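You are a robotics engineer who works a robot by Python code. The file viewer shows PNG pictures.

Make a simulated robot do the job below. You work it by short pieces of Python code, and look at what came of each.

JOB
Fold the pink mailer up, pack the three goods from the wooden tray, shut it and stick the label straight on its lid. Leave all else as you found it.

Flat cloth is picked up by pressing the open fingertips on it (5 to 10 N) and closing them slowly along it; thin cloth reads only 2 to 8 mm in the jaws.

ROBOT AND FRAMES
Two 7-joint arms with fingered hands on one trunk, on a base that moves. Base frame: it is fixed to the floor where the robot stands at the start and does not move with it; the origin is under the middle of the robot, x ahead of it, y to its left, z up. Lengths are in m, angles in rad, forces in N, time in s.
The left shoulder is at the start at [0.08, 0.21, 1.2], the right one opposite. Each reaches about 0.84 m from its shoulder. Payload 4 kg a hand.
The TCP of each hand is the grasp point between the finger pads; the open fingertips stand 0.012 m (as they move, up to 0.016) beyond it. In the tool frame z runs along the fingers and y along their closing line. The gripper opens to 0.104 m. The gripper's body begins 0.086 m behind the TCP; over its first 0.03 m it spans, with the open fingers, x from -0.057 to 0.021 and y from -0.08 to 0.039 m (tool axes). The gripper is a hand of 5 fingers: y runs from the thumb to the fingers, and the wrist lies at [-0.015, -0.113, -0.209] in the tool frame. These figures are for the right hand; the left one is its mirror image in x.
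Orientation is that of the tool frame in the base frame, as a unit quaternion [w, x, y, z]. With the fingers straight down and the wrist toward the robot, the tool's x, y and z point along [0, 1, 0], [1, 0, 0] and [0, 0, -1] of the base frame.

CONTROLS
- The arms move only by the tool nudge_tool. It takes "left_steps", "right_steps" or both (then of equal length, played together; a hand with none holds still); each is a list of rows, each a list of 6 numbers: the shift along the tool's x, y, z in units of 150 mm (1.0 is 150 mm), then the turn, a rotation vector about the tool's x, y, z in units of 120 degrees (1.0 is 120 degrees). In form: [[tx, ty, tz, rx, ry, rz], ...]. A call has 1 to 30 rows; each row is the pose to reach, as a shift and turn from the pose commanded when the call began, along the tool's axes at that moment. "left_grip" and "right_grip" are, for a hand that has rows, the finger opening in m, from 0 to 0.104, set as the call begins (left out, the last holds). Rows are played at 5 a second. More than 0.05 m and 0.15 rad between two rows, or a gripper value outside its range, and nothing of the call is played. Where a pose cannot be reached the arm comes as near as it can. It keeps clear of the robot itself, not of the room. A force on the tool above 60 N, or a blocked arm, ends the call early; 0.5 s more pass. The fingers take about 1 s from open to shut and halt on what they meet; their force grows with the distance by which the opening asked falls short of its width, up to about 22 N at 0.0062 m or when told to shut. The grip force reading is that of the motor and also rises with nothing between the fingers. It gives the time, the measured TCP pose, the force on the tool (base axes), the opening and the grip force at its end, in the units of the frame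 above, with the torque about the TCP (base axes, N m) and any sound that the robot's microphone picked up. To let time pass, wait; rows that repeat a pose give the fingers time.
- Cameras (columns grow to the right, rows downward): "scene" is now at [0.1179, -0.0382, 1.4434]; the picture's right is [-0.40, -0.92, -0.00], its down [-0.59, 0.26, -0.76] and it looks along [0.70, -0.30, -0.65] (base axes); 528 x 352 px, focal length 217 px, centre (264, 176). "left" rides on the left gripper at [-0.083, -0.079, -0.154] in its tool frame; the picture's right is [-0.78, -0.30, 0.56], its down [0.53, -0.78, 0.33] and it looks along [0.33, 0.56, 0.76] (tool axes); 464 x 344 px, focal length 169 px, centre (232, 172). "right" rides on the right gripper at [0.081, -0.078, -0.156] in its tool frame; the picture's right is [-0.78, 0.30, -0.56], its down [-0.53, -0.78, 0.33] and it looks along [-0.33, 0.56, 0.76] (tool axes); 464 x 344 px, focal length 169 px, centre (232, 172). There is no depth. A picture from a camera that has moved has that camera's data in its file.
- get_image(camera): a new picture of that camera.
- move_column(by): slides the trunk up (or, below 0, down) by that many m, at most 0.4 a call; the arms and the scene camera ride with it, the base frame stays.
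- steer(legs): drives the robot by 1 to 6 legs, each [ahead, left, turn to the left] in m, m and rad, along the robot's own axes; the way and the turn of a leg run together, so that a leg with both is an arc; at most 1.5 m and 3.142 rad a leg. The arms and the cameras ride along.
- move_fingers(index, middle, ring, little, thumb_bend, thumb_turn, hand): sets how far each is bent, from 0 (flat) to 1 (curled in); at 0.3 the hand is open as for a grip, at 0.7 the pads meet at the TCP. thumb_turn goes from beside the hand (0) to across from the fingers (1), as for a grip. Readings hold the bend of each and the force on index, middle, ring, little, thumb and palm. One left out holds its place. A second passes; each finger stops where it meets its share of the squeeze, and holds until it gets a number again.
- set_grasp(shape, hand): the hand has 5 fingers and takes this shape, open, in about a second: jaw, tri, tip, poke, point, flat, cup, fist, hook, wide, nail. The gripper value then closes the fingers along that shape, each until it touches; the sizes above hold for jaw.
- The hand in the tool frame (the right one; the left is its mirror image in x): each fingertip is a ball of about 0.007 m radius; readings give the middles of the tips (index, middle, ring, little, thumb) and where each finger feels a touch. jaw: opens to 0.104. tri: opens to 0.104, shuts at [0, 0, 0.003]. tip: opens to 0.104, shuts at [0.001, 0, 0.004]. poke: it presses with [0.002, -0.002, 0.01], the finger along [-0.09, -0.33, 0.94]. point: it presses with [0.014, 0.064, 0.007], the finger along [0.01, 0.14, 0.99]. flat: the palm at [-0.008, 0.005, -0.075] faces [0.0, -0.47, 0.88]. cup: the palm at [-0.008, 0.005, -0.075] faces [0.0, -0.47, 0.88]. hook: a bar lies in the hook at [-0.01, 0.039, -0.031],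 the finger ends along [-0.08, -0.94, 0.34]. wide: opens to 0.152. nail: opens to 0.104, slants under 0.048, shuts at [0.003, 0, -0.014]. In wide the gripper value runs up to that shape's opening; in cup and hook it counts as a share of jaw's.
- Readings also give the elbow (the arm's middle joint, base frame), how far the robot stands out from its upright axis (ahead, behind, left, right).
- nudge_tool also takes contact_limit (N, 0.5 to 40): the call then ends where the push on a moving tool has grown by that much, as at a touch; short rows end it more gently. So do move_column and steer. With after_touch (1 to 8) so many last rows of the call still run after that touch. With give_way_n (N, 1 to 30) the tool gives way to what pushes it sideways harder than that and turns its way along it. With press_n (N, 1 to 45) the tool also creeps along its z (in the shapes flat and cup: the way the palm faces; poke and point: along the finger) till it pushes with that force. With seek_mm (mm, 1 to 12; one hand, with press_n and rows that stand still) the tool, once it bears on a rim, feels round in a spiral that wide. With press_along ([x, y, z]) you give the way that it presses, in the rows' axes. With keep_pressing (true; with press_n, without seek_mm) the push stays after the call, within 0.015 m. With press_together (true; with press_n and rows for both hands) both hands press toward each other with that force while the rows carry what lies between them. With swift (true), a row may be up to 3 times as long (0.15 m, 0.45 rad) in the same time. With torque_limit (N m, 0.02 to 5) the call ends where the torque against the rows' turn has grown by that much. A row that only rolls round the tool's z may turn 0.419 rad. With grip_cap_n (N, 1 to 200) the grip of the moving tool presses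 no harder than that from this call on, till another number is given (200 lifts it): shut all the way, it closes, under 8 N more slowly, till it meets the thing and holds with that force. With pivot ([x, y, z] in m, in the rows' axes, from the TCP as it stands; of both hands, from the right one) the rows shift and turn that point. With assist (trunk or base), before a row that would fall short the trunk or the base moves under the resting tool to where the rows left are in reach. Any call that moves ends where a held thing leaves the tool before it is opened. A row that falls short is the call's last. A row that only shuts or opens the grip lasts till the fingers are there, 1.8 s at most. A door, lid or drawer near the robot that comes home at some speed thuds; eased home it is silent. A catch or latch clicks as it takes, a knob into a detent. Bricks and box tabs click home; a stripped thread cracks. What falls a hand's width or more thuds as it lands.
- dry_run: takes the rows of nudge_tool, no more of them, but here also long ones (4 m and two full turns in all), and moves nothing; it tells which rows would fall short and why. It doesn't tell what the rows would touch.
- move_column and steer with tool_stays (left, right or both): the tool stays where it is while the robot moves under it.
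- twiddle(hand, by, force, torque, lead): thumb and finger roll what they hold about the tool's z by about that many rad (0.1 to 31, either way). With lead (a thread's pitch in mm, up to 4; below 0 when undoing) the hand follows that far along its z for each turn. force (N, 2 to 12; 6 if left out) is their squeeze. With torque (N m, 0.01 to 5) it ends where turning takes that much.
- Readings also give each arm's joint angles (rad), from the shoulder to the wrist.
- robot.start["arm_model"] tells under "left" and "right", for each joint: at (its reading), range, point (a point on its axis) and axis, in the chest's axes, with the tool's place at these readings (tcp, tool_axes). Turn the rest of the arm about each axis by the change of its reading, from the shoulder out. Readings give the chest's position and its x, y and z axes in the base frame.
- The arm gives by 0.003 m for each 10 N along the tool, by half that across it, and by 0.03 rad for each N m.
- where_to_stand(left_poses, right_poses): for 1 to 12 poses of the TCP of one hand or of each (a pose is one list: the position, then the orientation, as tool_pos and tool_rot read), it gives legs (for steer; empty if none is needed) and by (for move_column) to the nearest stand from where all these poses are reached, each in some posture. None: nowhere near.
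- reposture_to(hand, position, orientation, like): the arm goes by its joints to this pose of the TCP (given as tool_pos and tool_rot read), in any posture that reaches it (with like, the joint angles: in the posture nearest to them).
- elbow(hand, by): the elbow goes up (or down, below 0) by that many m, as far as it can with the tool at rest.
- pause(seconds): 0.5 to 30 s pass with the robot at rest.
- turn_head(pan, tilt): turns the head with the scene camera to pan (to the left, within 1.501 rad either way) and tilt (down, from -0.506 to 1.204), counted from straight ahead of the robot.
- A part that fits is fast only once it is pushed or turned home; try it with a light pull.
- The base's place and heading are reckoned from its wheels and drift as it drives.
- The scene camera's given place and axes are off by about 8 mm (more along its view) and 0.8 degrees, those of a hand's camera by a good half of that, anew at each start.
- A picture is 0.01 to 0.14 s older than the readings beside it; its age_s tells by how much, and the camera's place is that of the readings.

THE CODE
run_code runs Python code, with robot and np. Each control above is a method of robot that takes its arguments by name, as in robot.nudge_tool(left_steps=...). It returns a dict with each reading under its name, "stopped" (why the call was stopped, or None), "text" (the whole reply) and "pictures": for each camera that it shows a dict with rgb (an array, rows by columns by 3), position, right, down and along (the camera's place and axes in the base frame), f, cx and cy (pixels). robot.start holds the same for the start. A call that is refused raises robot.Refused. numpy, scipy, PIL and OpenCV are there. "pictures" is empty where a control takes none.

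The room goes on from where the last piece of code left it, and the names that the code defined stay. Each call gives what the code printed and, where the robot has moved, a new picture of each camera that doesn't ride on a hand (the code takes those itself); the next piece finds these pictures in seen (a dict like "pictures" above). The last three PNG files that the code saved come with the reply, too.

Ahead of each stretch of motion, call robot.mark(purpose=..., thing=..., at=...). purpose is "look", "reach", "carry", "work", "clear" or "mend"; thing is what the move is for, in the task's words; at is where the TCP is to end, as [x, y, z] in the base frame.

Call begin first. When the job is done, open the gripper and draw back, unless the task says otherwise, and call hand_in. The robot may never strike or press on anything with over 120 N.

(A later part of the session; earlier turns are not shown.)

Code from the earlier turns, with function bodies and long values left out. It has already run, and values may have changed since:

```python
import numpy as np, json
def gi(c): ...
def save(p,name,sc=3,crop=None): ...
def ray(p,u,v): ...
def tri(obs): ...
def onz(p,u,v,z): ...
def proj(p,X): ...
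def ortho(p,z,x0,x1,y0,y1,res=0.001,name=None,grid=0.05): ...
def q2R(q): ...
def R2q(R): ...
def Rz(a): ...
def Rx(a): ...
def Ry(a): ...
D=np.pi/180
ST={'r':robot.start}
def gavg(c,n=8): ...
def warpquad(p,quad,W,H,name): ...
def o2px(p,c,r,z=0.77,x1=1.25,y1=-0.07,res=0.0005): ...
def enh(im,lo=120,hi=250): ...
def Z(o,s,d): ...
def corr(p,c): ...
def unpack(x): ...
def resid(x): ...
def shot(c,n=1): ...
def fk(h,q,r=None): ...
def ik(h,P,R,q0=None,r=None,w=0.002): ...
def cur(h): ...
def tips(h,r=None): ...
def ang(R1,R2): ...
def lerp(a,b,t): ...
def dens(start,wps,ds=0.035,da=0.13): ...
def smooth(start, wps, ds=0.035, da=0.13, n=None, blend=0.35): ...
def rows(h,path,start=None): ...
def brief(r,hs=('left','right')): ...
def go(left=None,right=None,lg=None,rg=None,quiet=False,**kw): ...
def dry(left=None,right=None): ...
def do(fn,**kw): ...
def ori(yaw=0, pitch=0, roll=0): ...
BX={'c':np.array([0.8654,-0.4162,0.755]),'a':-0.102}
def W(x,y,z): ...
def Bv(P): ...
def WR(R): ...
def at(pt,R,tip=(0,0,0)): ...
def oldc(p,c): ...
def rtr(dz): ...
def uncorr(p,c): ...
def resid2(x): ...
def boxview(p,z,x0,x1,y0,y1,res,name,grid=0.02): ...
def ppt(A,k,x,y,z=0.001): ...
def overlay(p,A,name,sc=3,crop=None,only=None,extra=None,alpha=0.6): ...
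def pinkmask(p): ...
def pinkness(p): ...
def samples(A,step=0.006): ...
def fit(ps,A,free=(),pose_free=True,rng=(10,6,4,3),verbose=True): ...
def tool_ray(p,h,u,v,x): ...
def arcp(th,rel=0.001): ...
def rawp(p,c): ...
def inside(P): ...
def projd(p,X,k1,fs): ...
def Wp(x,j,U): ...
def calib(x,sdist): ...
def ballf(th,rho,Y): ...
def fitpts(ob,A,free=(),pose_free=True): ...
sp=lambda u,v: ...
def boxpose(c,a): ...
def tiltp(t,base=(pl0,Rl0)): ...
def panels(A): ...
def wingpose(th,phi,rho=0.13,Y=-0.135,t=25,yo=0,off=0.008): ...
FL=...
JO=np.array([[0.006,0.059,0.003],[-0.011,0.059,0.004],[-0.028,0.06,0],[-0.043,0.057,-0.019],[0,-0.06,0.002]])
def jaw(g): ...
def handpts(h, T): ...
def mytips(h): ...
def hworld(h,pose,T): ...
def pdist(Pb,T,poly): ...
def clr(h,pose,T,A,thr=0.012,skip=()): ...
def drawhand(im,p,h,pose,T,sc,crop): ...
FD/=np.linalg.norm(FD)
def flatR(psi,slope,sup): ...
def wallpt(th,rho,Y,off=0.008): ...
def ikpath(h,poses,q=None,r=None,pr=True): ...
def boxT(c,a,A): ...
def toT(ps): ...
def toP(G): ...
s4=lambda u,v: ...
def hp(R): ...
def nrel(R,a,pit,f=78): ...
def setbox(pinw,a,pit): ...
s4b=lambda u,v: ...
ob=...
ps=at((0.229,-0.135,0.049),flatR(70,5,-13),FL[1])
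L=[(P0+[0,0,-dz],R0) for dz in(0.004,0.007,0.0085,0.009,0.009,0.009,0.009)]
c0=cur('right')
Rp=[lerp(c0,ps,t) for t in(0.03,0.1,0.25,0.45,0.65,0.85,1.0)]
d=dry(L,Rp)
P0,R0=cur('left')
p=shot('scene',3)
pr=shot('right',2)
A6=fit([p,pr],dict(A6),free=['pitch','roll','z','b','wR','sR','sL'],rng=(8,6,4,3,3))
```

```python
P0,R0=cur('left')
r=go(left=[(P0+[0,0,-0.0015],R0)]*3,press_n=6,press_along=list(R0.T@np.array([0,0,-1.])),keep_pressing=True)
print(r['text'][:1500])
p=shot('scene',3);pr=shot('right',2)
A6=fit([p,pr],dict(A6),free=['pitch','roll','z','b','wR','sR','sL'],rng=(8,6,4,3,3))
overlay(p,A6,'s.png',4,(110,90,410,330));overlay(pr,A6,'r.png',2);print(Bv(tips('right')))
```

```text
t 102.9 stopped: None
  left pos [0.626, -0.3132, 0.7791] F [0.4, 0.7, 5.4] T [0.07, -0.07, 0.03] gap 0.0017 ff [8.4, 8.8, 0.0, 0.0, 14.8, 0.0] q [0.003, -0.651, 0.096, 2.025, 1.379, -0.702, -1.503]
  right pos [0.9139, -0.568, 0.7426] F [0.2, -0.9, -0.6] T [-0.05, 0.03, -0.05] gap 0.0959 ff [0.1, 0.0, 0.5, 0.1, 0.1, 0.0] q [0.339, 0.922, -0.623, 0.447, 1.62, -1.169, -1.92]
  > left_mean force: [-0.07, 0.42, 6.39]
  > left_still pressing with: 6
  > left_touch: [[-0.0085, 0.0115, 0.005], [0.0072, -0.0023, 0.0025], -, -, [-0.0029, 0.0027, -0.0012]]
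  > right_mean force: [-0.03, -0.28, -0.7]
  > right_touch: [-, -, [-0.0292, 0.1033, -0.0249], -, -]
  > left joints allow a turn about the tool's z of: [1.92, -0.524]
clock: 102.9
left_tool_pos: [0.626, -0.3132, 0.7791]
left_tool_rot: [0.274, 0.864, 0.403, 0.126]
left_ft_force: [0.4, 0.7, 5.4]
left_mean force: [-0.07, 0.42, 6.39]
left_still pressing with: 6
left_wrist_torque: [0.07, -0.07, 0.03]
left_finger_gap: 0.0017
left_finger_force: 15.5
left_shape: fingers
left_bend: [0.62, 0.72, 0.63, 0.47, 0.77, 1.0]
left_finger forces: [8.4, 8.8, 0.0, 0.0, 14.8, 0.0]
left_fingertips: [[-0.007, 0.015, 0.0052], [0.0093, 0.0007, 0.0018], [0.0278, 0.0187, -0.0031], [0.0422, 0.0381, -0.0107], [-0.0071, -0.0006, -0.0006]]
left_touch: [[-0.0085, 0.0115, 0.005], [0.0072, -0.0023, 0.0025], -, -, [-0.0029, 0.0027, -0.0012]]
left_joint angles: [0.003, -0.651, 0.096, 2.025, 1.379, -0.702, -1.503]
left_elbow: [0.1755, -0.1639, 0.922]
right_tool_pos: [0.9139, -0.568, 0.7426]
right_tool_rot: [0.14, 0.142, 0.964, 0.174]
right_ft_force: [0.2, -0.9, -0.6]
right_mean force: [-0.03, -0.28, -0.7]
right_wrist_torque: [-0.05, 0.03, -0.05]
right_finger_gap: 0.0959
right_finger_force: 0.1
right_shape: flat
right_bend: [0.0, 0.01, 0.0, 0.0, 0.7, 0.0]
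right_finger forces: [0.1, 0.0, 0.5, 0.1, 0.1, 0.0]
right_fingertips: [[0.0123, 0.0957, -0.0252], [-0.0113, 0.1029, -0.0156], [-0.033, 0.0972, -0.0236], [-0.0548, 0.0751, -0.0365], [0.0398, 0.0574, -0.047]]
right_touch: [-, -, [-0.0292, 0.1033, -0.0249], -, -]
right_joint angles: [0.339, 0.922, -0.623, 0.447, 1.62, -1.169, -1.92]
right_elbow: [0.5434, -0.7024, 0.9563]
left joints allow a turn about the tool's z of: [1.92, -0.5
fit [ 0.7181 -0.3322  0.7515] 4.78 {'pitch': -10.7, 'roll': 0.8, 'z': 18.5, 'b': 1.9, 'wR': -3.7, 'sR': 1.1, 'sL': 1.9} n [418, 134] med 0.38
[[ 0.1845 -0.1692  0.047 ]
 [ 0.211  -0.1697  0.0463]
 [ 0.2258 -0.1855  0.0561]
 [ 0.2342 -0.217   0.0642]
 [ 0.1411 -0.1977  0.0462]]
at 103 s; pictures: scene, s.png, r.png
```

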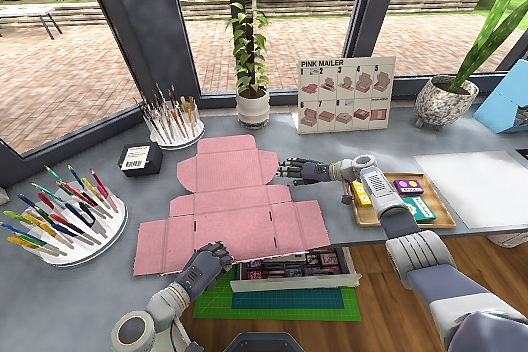

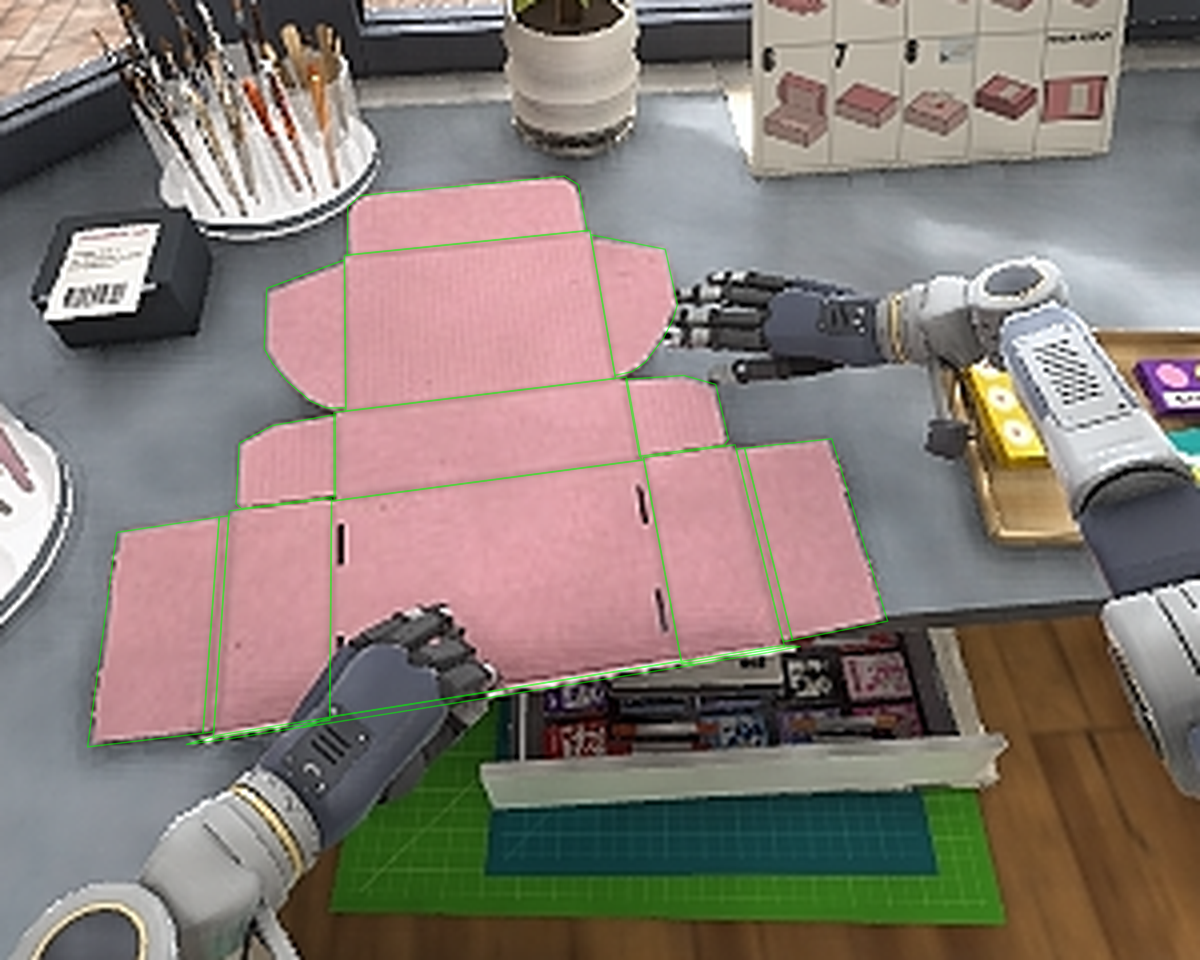

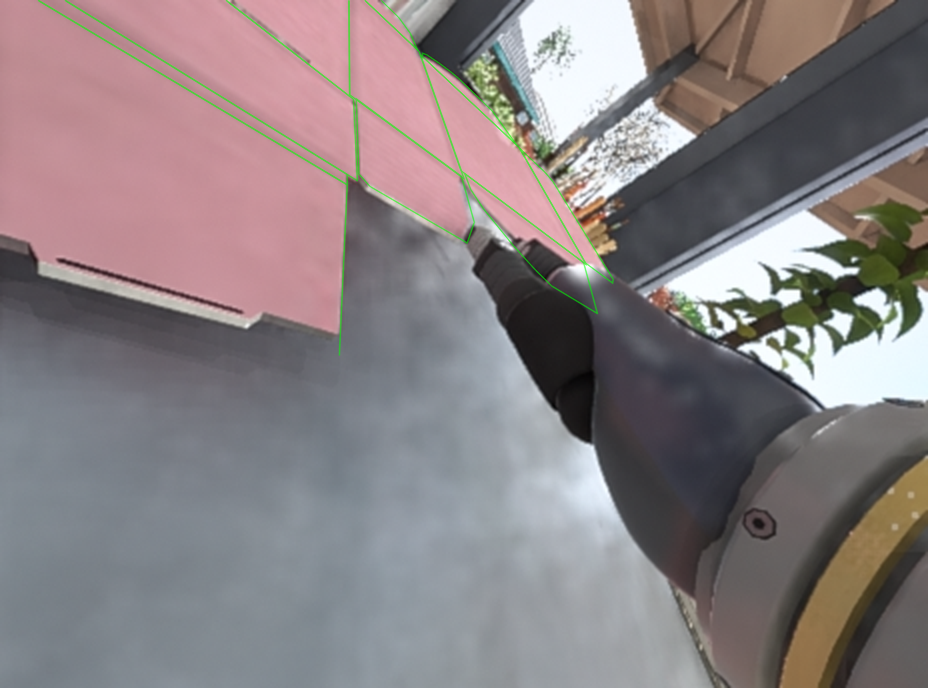

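```python
robot.mark(purpose='reach',thing='underside of the mailer lid',at=list(cur('right')[0]+[0.01,0.035,0]))
r=do('move_fingers',hand='right',index=0.06,middle=0.0,ring=0.08,little=0.08,thumb_bend=0.95,thumb_turn=0.0)
print(r['right_fingertips'],r['right_bend'],r.get('right_touch'));print(Bv(tips('right')))
p=shot('scene',3);pr=shot('right',2)
overlay(p,A6,'s.png',6,(200,110,400,260));overlay(pr,A6,'r.png',2)
```

```text
t 104.2 stopped: None
  left pos [0.6259, -0.3133, 0.7789] F [-1.2, -0.1, 4.7] T [0.03, -0.11, 0.02] gap 0.0018 ff [8.0, 8.8, 0.0, 0.1, 15.4, 0.0] q [0.003, -0.651, 0.094, 2.025, 1.379, -0.702, -1.504]
  right pos [0.9139, -0.568, 0.7426] F [0.3, -0.8, -0.8] T [-0.02, 0.02, -0.01] gap 0.0561 ff [0.0, 0.7, 0.0, 0.1, 0.0, 0.0] q [0.339, 0.922, -0.623, 0.447, 1.62, -1.169, -1.92]
  > left_mean force: [-0.53, 0.45, 5.88]
  > left_still pressing with: 6
  > left_touch: [[-0.0091, 0.0117, 0.0049], [0.0067, -0.0014, 0.0027], -, -, [-0.002, 0.0035, -0.0012]]
  > right_mean force: [0.24, -0.57, -0.46]
  > right_touch: [-, [-0.0095, 0.1079, -0.0351], -, -, -]
[[0.0106, 0.0901, -0.0179], [-0.0102, 0.1106, -0.0239], [-0.0312, 0.0873, -0.014], [-0.053, 0.0708, -0.0311], [0.049, 0.0437, -0.0526]] [0.05, 0.0, 0.08, 0.07, 0.94, 0.0] [None, [-0.0095, 0.1079, -0.0351], None, None, None]
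[[ 0.1868 -0.1727  0.0385]
 [ 0.2094 -0.1645  0.0561]
 [ 0.2245 -0.1907  0.0431]
 [ 0.2332 -0.2183  0.0572]
 [ 0.1269 -0.2075  0.0441]]
at 104 s; pictures: scene, s.png, r.png
```

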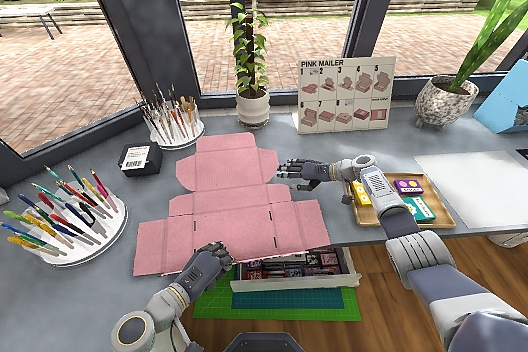

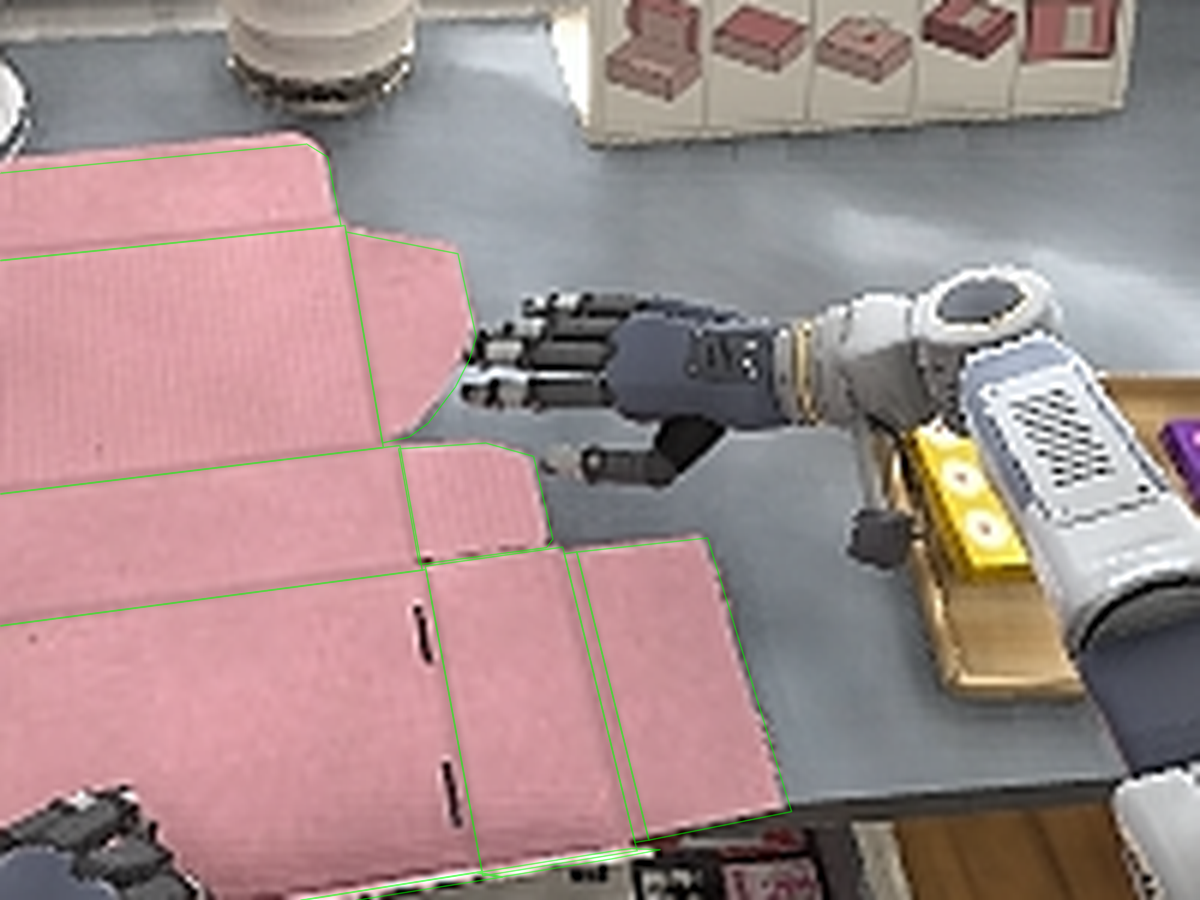

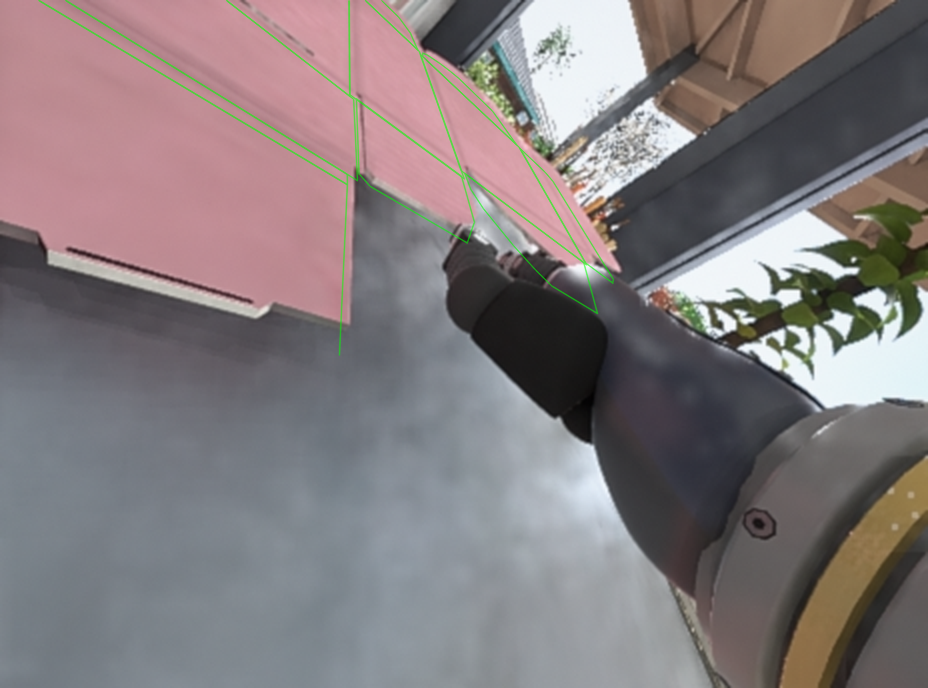

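```python
A6=fit([p,pr],dict(A6),free=['pitch','roll','z','b','wR','sR','sL'],rng=(5,4,3,3))
TR=mytips('right');MT=TR[1].copy()
c0=cur('right');Rb=Rz(-BX['a'])@c0[1];f=Rb@FD;print('psi',np.degrees(np.arctan2(f[1],f[0])),'slope',-np.degrees(np.arcsin(f[2])))
t0=Bv(tips('right'))[1]
wp=[at(t0+[0,0.002,0],flatR(64.5,5,0),MT),at(t0+[0.004,0.012,-0.001],flatR(64,5,10),MT),at(t0+[0.009,0.028,-0.001],flatR(63,5,12),MT),at(t0+[0.012,0.043,0.0],flatR(62,5,12),MT)]
for ps in wp:
    q,e,J=ik('right',*ps);print(np.round(q,2),round(e,4),clr('right',ps,TR,A6,0.02))
Rp=dens(c0,wp,ds=0.012);print(len(Rp))
d=dry(None,Rp)
if 'every row' in d['text']:
    r=go(right=Rp)
    p=shot('scene',3);pr=shot('right',2)
    A6=fit([p,pr],dict(A6),free=['pitch','roll','z','b','wR','sR','sL'],rng=(8,6,4,3,3))
    overlay(p,A6,'s.png',4,(110,90,410,330));overlay(pr,A6,'r.png',2);print(Bv(tips('right')))
```

```text
fit [ 0.7184 -0.3317  0.7515] 4.83 {'pitch': -12.1, 'roll': 1.0, 'z': 20.6, 'b': 2.2, 'wR': -5.2, 'sR': 1.6, 'sL': 1.0} n [348, 134] med 0.4
psi 64.77322379550274 slope 5.494266426537677
[ 0.28  1.   -0.61  0.28  1.65 -1.26 -1.79] 0.0 {'ebR': ('t8', 4), 'wR': ('m7', -3)}
[ 0.21  1.07 -0.59  0.11  1.67 -1.32 -1.7 ] 0.0001 {'ebR': ('t8', 9), 'wR': ('m6', -2)}
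[ 0.2   1.04 -0.59  0.18  1.67 -1.29 -1.62] 0.0 {'ebR': ('t8', 10), 'wR': ('m5', -5)}
[ 0.21  0.99 -0.61  0.29  1.66 -1.25 -1.54] 0.0 {'l': ('m8', 11), 'ebR': ('t8', 10), 'wR': ('m4', -8)}
8
DRY every row is in reach
right fingertips at the last pose, as now bent (base frame): [[0.921, -0.439, 0.798], [0.948, -0.434, 0.807], [0.957, -0.456, 0.785], [0.969, -0.486, 0.79], [0.865, -0.476, 0.82]]
t 106.3 stopped: None
  left pos [0.6262, -0.3132, 0.7787] F [0.2, -0.4, 6.2] T [0.02, -0.14, 0.01] gap 0.0018 ff [8.4, 8.9, 0.0, 0.0, 14.9, 0.0] q [0.005, -0.651, 0.094, 2.023, 1.379, -0.7, -1.504]
  right pos [0.8902, -0.5079, 0.7454] F [0.4, -0.7, -0.6] T [0.0, 0.07, -0.05] gap 0.0561 ff [0.0, 0.6, 0.1, 0.0, 0.0, 0.0] q [0.199, 0.986, -0.585, 0.291, 1.632, -1.246, -1.539]
  > left_still pressing with: 6
  > left_touch: [[-0.0083, 0.0119, 0.0059], [0.0072, -0.0015, 0.0043], -, -, [-0.0037, 0.0032, -0.0009]]
  > right_touch: [-, [-0.0037, 0.0741, -0.0588], -, -, -]
  > right joints allow a turn about the tool's z of: [2.793, 0.0]
fit [ 0.7211 -0.3291  0.7515] 5.67 {'pitch': -15.0, 'roll': 0.7, 'z': 20.6, 'b': 2.8, 'wR': 1.3, 'sR': 3.3, 'sL': 1.7} n [308, 197] med 0.46
[[ 0.1887 -0.1287  0.0463]
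 [ 0.2101 -0.1253  0.0493]
 [ 0.2228 -0.1495  0.0331]
 [ 0.2322 -0.18    0.0377]
 [ 0.1301 -0.1613  0.0673]]
at 106 s; pictures: scene, s.png, r.png
```

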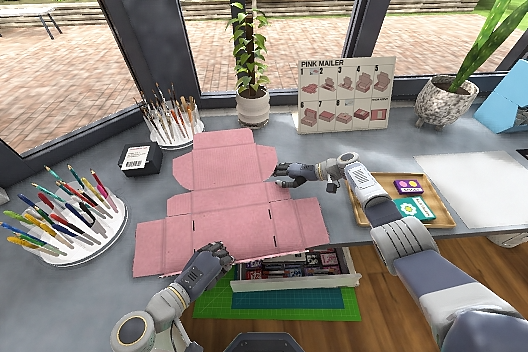

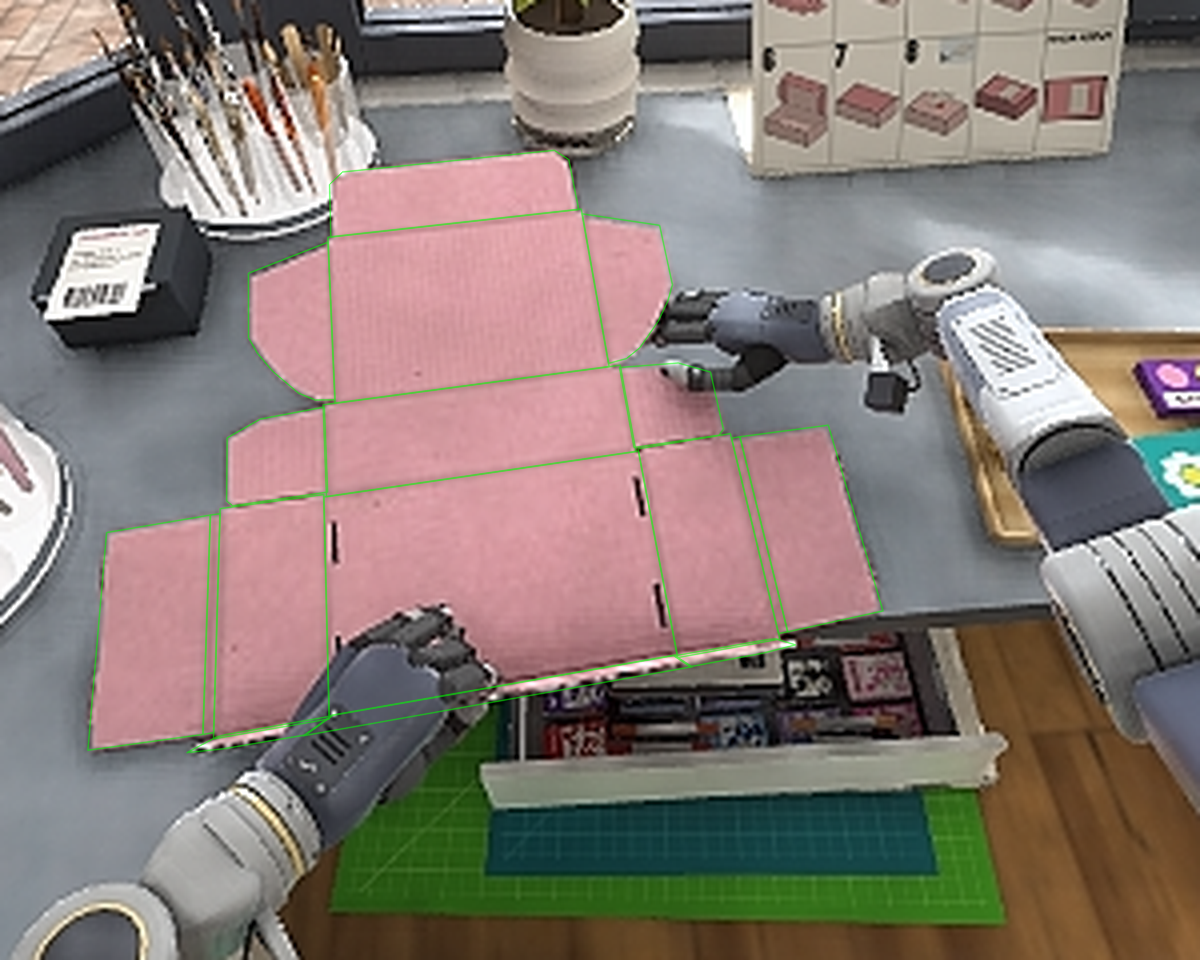

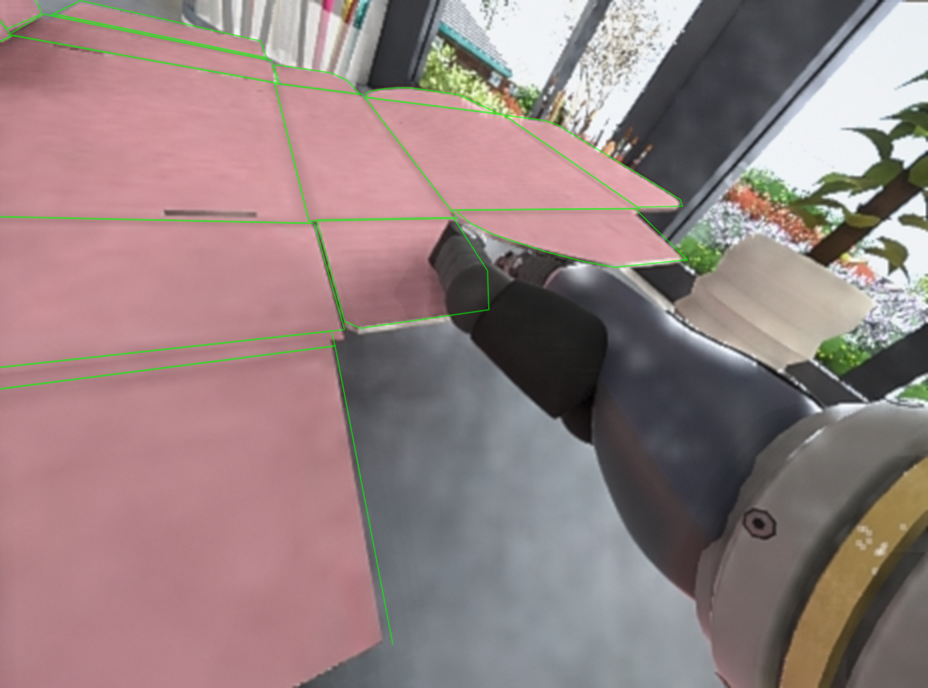

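```python
robot.mark(purpose='reach',thing='mailer floor, to hold it down',at=list(W(-0.055,0.02,0.0)))
r=do('set_grasp',shape='jaw',hand='left')
p=shot('scene',3);pr=shot('right',2)
A6=fit([p,pr],dict(A6),free=['pitch','roll','z','b','wR','sR','sL'],rng=(8,6,4,3,3))
overlay(p,A6,'s.png',4,(110,90,410,330));print(Bv(tips('right')),Bv(tips('left')))
JL=JO[1]*[-1,1,1]
for yw,pit,X in[(-15,12,-0.003),(-20,12,0.0),(-15,14,0.0),(-25,12,0.0)]:
    lp=at((X,0.01,0.0085),ori(yw,pit),JL);print(yw,pit,X,np.round(ik('left',*lp)[0],2),clr('left',lp,JO,{'f':78,'b':137,'l':7},0.02),np.round(lp[0]+lp[1]@(JO[4]),3))
```

```text
t 107.2 stopped: None
  left pos [0.6253, -0.313, 0.7768] F [-0.2, 0.1, 0.3] T [-0.01, 0.02, 0.02] gap 0.0979 ff [0.0, 0.1, 0.1, 0.0, 0.0, 0.1] q [0.003, -0.648, 0.094, 2.018, 1.379, -0.702, -1.503]
  right pos [0.8904, -0.508, 0.7455] F [0.2, 1.1, -1.5] T [0.01, 0.03, -0.01] gap 0.0565 ff [0.1, 0.6, 0.1, 0.0, 0.0, 0.0] q [0.201, 0.986, -0.585, 0.293, 1.632, -1.246, -1.541]
  > right_touch: [-, [-0.0061, 0.0752, -0.0603], -, -, -]
fit [ 0.7206 -0.329   0.7515] 5.55 {'pitch': -13.0, 'roll': -1.4, 'z': 20.1, 'b': 1.5, 'wR': 3.9, 'sR': 5.4, 'sL': 2.9} n [324, 218] med 0.4
[[ 0.1913 -0.1275  0.0499]
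 [ 0.2164 -0.1266  0.0489]
 [ 0.2236 -0.149   0.0334]
 [ 0.2331 -0.1795  0.038 ]
 [ 0.1299 -0.1618  0.0649]] [[-0.0634 -0.0137  0.055 ]
 [-0.0522 -0.0007  0.0504]
 [-0.0437  0.0125  0.0528]
 [-0.0394  0.0304  0.0691]
 [-0.1258  0.0575 -0.0096]]
-15 12 -0.003 [ 1.32 -1.12 -0.76  2.06  0.16 -0.67 -1.27] {'base': ('m8', -1), 'f': ('palm', 1), 'l': ('palm', 2), 't': ('wrist', -4), 'desk': ('m8', 2)} [ 0.6   -0.311  0.737]
-20 12 0.0 [ 1.18 -0.91 -0.79  2.07  0.11 -0.77 -1.04] {'base': ('m8', -1), 'f': ('palm', 1), 'b': ('r6', 17), 'l': ('palm', -2), 't': ('wrist', -10), 'desk': ('m8', 2)} [ 0.604 -0.301  0.737]
-15 14 0.0 [ 1.28 -1.08 -0.74  2.04  0.23 -0.64 -1.28] {'base': ('m8', -1), 'f': ('palm', -3), 'b': ('r6', 20), 'l': ('palm', 4), 't': ('wrist', 2), 'desk': ('m8', 2)} [ 0.603 -0.311  0.733]
-25 12 0.0 [ 0.84 -0.63 -0.71  2.07  0.11 -0.84 -0.7 ] {'base': ('m8', -1), 'f': ('palm', 1), 'b': ('l7', 15), 'l': ('palm', -5), 't': ('wrist', -15), 'wL': ('palm', 17), 'desk': ('t7', -8)} [ 0.606 -0.291  0.737]
at 108 s; pictures: scene, s.png
```

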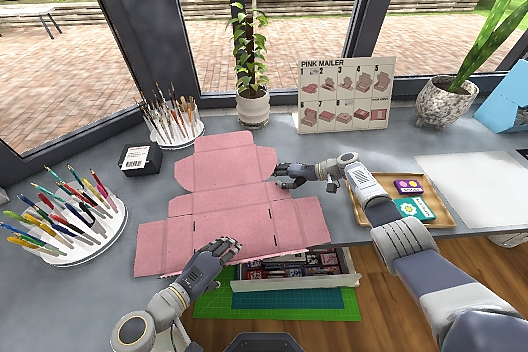

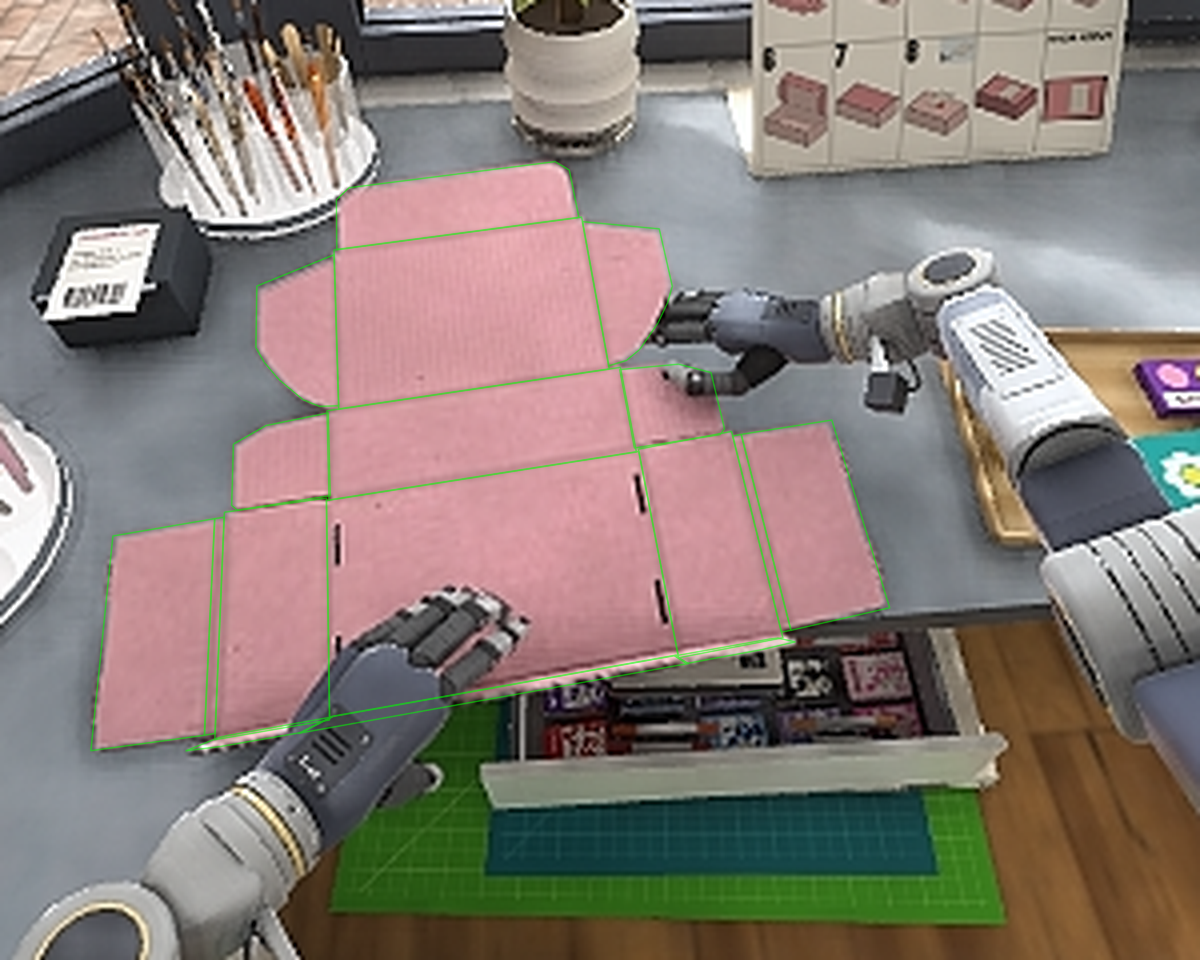

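```python
lp=at((-0.006,0.008,0.0085),ori(-16,13),JL)
mid=at((-0.014,0.006,0.036),ori(-20,16),JL)
L=smooth(cur('left'),[mid,lp],ds=0.02,n=7)
d=dry(L)
if 'every row' in d['text']:
    r=go(left=L)
    P0,R0=cur('left')
    robot.mark(purpose='work',thing='mailer floor, held down',at=list(P0+[0,0,-0.003]))
    r=go(left=[(P0+[0,0,-0.002],R0),(P0+[0,0,-0.004],R0),(P0+[0,0,-0.004],R0)],press_n=22,press_along=list(R0.T@np.array([0,0,-1.])),keep_pressing=True)
    p=shot('scene',3);pr=shot('right',2)
    A7=fit([p,pr],dict(f=76,b=27,l=3,wR=5),free=['b','l','wR','sR','sL'],rng=(8,6,4,3,3))
    overlay(p,A7,'s.png',4,(110,70,410,330));overlay(pr,A7,'r.png',2);print(Bv(tips('right')),Bv(tips('left')))
```

```text
DRY every row is in reach
left fingertips at the last pose, as now bent (base frame): [[0.711, -0.337, 0.761], [0.715, -0.321, 0.76], [0.717, -0.305, 0.764], [0.711, -0.288, 0.78], [0.599, -0.311, 0.735]]
t 109.7 stopped: stopped in row 1 (right hand): the held thing left the tool; the commanded pose is now the measured one
  left pos [0.625, -0.3121, 0.7775] F [0.0, -0.3, 0.1] T [0.0, -0.01, -0.01] gap 0.1016 ff [0.1, 0.1, 0.0, 0.0, 0.0, 0.0] q [-0.895, -0.81, 0.393, 2.018, 1.81, -0.096, -1.541]
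  right pos [0.8902, -0.5079, 0.7452] F [0.5, 0.0, -1.1] T [-0.02, 0.05, 0.0] gap 0.055 ff [0.0, 0.5, 0.0, 0.0, 0.1, 0.1] q [0.199, 0.986, -0.585, 0.288, 1.634, -1.246, -1.545]
  > right_touch: [-, [-0.0061, 0.0763, -0.0569], -, -, -]
  > left joints allow a turn about the tool's z of: [1.92, -2.618]
  > stopped in row 1 (right hand): the held thing left the tool; the commanded pose is now the measured one
t 110.9 stopped: stopped in row 3 (right hand): the held thing left the tool; the commanded pose is now the measured one
  left pos [0.6273, -0.3127, 0.765] F [0.0, 0.3, 0.3] T [0.05, 0.02, 0.03] gap 0.1016 ff [0.0, 0.0, 0.0, 0.0, 0.0, 0.1] q [-0.792, -0.768, 0.361, 1.979, 1.819, -0.173, -1.611]
  right pos [0.8904, -0.5077, 0.7452] F [-0.2, 0.8, 0.1] T [0.0, 0.1, -0.04] gap 0.053 ff [0.0, 1.2, 0.0, 0.1, 0.9, 0.0] q [0.199, 0.988, -0.585, 0.286, 1.634, -1.248, -1.545]
  > right_touch: [-, [-0.0048, 0.0793, -0.0634], -, -, [0.0439, 0.0406, -0.0366]]
  > left joints allow a turn about the tool's z of: [2.094, -2.618]
  > stopped in row 3 (right hand): the held thing left the tool; the commanded pose is now the measured one
fit [ 0.7115 -0.3278  0.7515] 5.57 {'b': 34.4, 'l': -2.2, 'wR': -10.3, 'sR': 17.3, 'sL': 9.6} n [280, 31] med 0.76
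[[ 0.1989 -0.1305  0.0459]
 [ 0.2245 -0.1272  0.0602]
 [ 0.2328 -0.1511  0.0328]
 [ 0.2422 -0.1816  0.0374]
 [ 0.1419 -0.1652  0.058 ]] [[-0.0518 -0.0161  0.0443]
 [-0.0384 -0.0055  0.0442]
 [-0.0296  0.0074  0.0465]
 [-0.0277  0.0288  0.0586]
 [-0.1158  0.0572 -0.0228]]
at 111 s; pictures: scene, s.png, r.png
```

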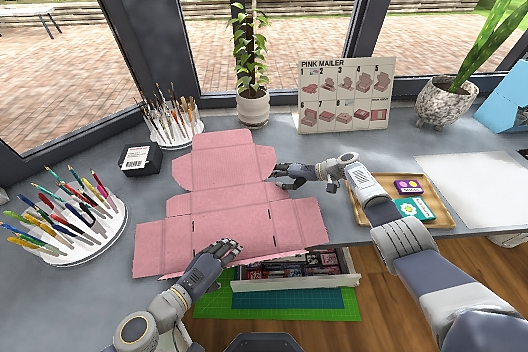

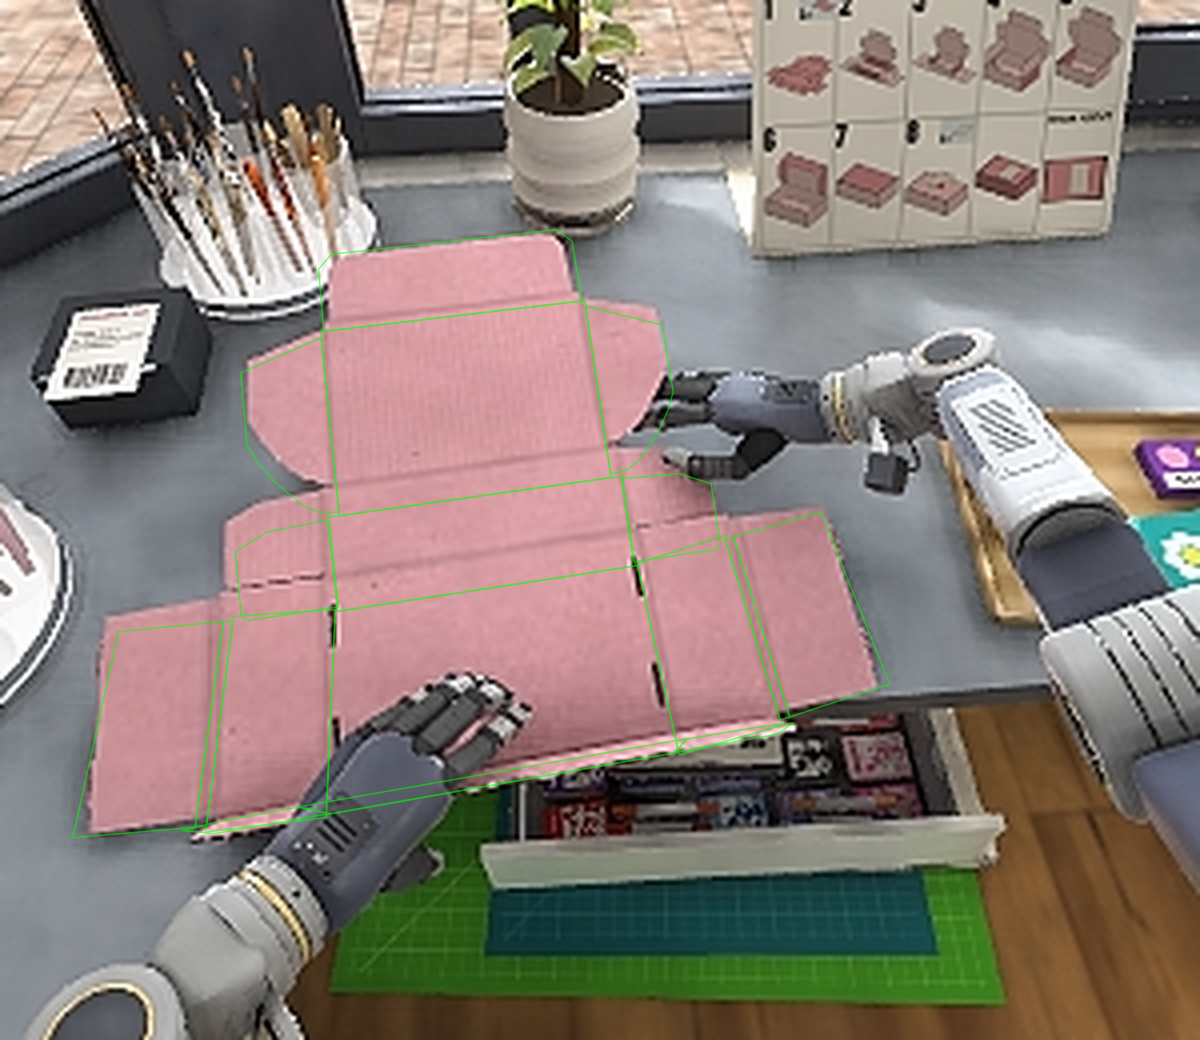

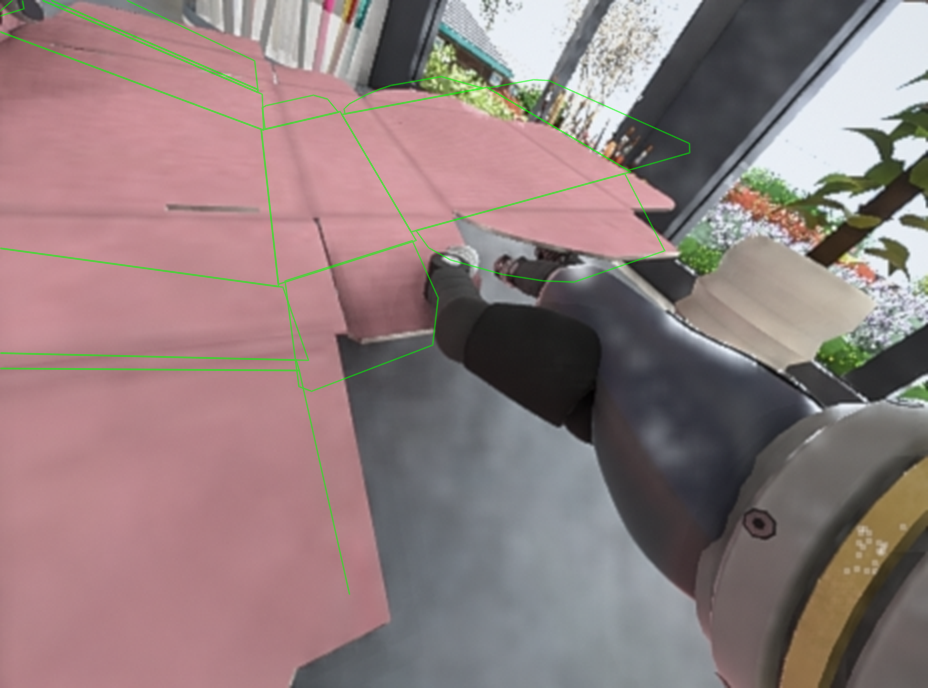

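```python
print(ST['r']['right_bend'],ST['r']['right_fingertips'])
r=do('set_grasp',shape='flat',hand='right')
BX['c']=np.array([0.7206,-0.329,0.7515]);BX['a']=5.55*D
p=shot('scene',3);pr=shot('right',2)
A6=fit([p,pr],dict(A6,f=72),free=['pitch','roll','z','b','wR','sR','sL','ebR'],rng=(8,6,4,3,3))
overlay(p,A6,'s.png',4,(110,90,410,330));overlay(pr,A6,'r.png',2);print(Bv(tips('right')),Bv(tips('left')),r['left_elbow'])
```

```text
[0.05, 0.0, 0.08, 0.07, 0.98, 0.22] [[0.0103, 0.0901, -0.0178], [-0.0069, 0.1115, -0.0287], [-0.0312, 0.0873, -0.014], [-0.053, 0.0708, -0.0311], [0.0444, 0.0382, -0.045]]
t 111.8 stopped: None
  left pos [0.6273, -0.3129, 0.7653] F [0.3, 0.8, -0.9] T [0.01, 0.0, 0.03] gap 0.1016 ff [0.1, 0.1, 0.0, 0.1, 0.1, 0.0] q [-0.792, -0.768, 0.361, 1.979, 1.82, -0.173, -1.609]
  right pos [0.8904, -0.5078, 0.7452] F [1.0, -0.1, -0.8] T [-0.05, 0.02, 0.01] gap 0.0 ff [0.0, 0.6, 0.0, 0.0, 0.1, 0.0] q [0.199, 0.986, -0.585, 0.29, 1.634, -1.246, -1.545]
  > right_touch: [-, [-0.0078, 0.0863, -0.0497], -, -, -]
fit [ 0.7192 -0.3212  0.7515] 7.09 {'pitch': -7.1, 'roll': -2.9, 'z': 22.9, 'b': 3.7, 'wR': 6.1, 'sR': 2.3, 'sL': 1.7, 'ebR': 2.6} n [330, 211] med 0.4
[[ 0.1882 -0.1402  0.0508]
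 [ 0.2132 -0.1421  0.0482]
 [ 0.226  -0.1604  0.045 ]
 [ 0.2345 -0.1922  0.0433]
 [ 0.1423 -0.1641  0.0676]] [[-0.0606 -0.0204  0.0447]
 [-0.0469 -0.0101  0.0446]
 [-0.0378  0.0026  0.0469]
 [-0.0354  0.0239  0.059 ]
 [-0.1227  0.0543 -0.0227]] [0.2197, -0.0148, 0.9468]
at 112 s; pictures: scene, s.png, r.png
```

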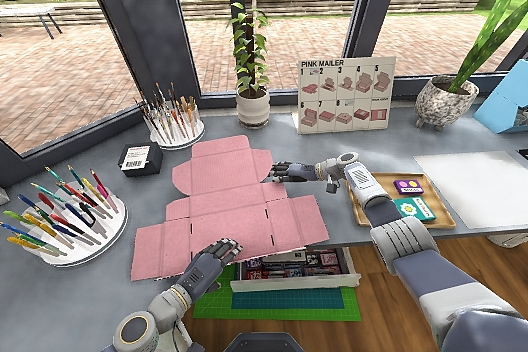

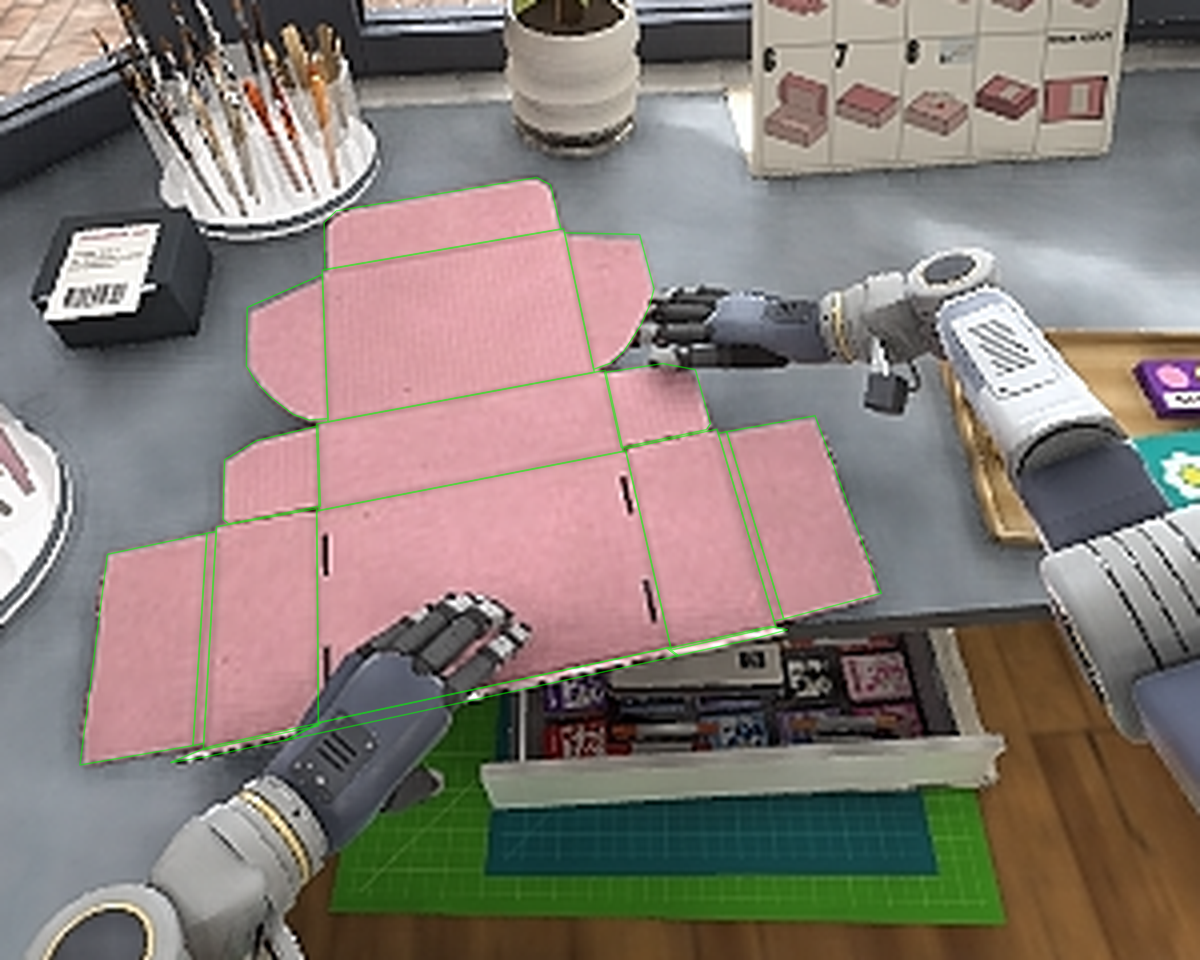

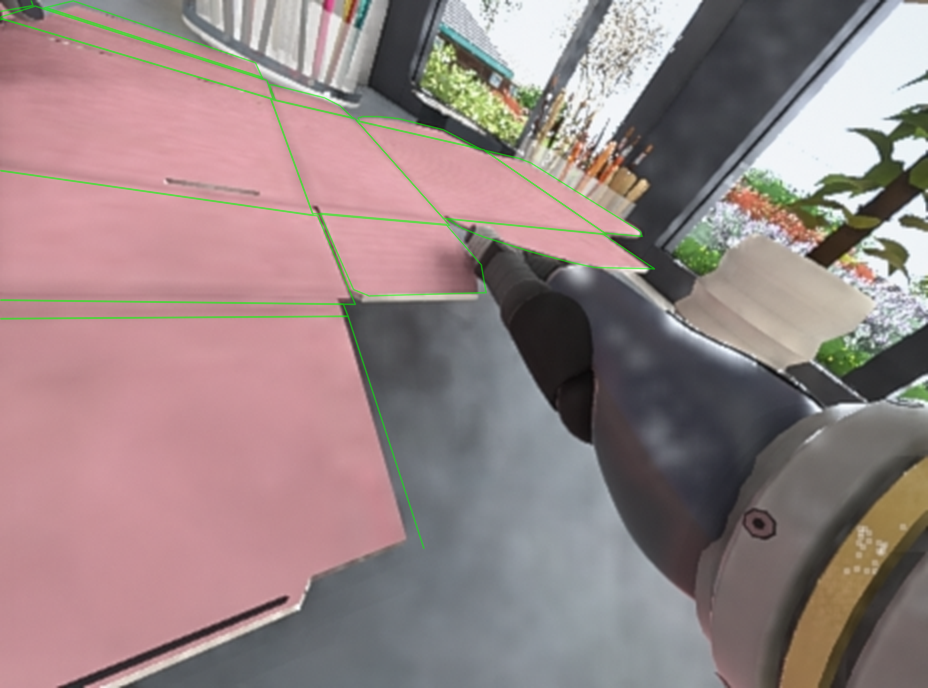

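```python
lp=at((-0.004,0.006,0.0085),ori(-16,13),JL)
m1=at((-0.032,-0.004,0.052),ori(-34,26),JL);m2=at((-0.008,0.004,0.04),ori(-19,14),JL)
L=smooth(cur('left'),[m1,m2,lp],ds=0.02,n=8,blend=0.2)
for ps in [cur('left')]+L: print(clr('left',ps,JO,dict(A6,f=75),0.012),np.round(Bv(ps[0]+ps[1]@JL),3))
d=dry(L)
if 'every row' in d['text']:
    robot.mark(purpose='reach',thing='mailer floor, to hold it down',at=list(lp[0]))
    r=go(left=L)
    p=shot('scene',3);save(p,'s.png',4,(110,70,410,330));print(Bv(tips('left')))
```

```text
{'f': ('palm', -11), 'efL': ('palm', 10), 'desk': ('t8', -29)} [-0.048 -0.01   0.044]
{'f': ('i1', -6), 'desk': ('t8', -20)} [-0.042 -0.008  0.047]
{'f': ('i0', -1), 'desk': ('t8', -12)} [-0.036 -0.006  0.05 ]
{'f': ('i0', 4), 'desk': ('t7', 6)} [-0.03  -0.004  0.051]
{'f': ('i0', 10)} [-0.022 -0.001  0.047]
{} [-0.015  0.001  0.044]
{'base': ('m8', 7)} [-0.009  0.004  0.038]
{'base': ('m8', -7), 'f': ('palm', 6)} [-0.006  0.005  0.024]
{'base': ('m7', -8), 'f': ('palm', -7), 'desk': ('m8', 2)} [-0.004  0.006  0.008]
DRY every row is in reach
left fingertips at the last pose, as now bent (base frame): [[0.71, -0.332, 0.762], [0.713, -0.316, 0.761], [0.715, -0.3, 0.765], [0.709, -0.282, 0.781], [0.597, -0.308, 0.736]]
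t 114.0 stopped: None
  left pos [0.654, -0.3188, 0.7555] F [-2.9, -0.3, 8.2] T [0.04, -0.58, 0.03] gap 0.1016 ff [0.0, 8.7, 0.0, 0.0, 0.0, 0.0] q [-1.532, -0.534, 0.597, 2.073, 2.667, 1.129, -2.042]
  right pos [0.8897, -0.5081, 0.7444] F [0.2, 0.9, -2.5] T [-0.23, 0.13, -0.08] gap 0.0 ff [3.0, 0.1, 0.0, 0.0, 0.1, 0.1] q [0.199, 0.986, -0.588, 0.293, 1.628, -1.243, -1.538]
  > left_touch: [-, [0.0151, 0.0642, 0.011], -, -, -]
  > right_touch: [[0.0143, 0.0953, -0.026], -, -, -, -]
  > left joints allow a turn about the tool's z of: [0.175, -5.411]
[[-0.0109 -0.0109  0.0147]
 [-0.0045  0.0048  0.0146]
 [-0.0024  0.0203  0.0175]
 [-0.0062  0.0382  0.034 ]
 [-0.1198  0.0263 -0.0126]]
at 114 s; pictures: scene, s.png
```

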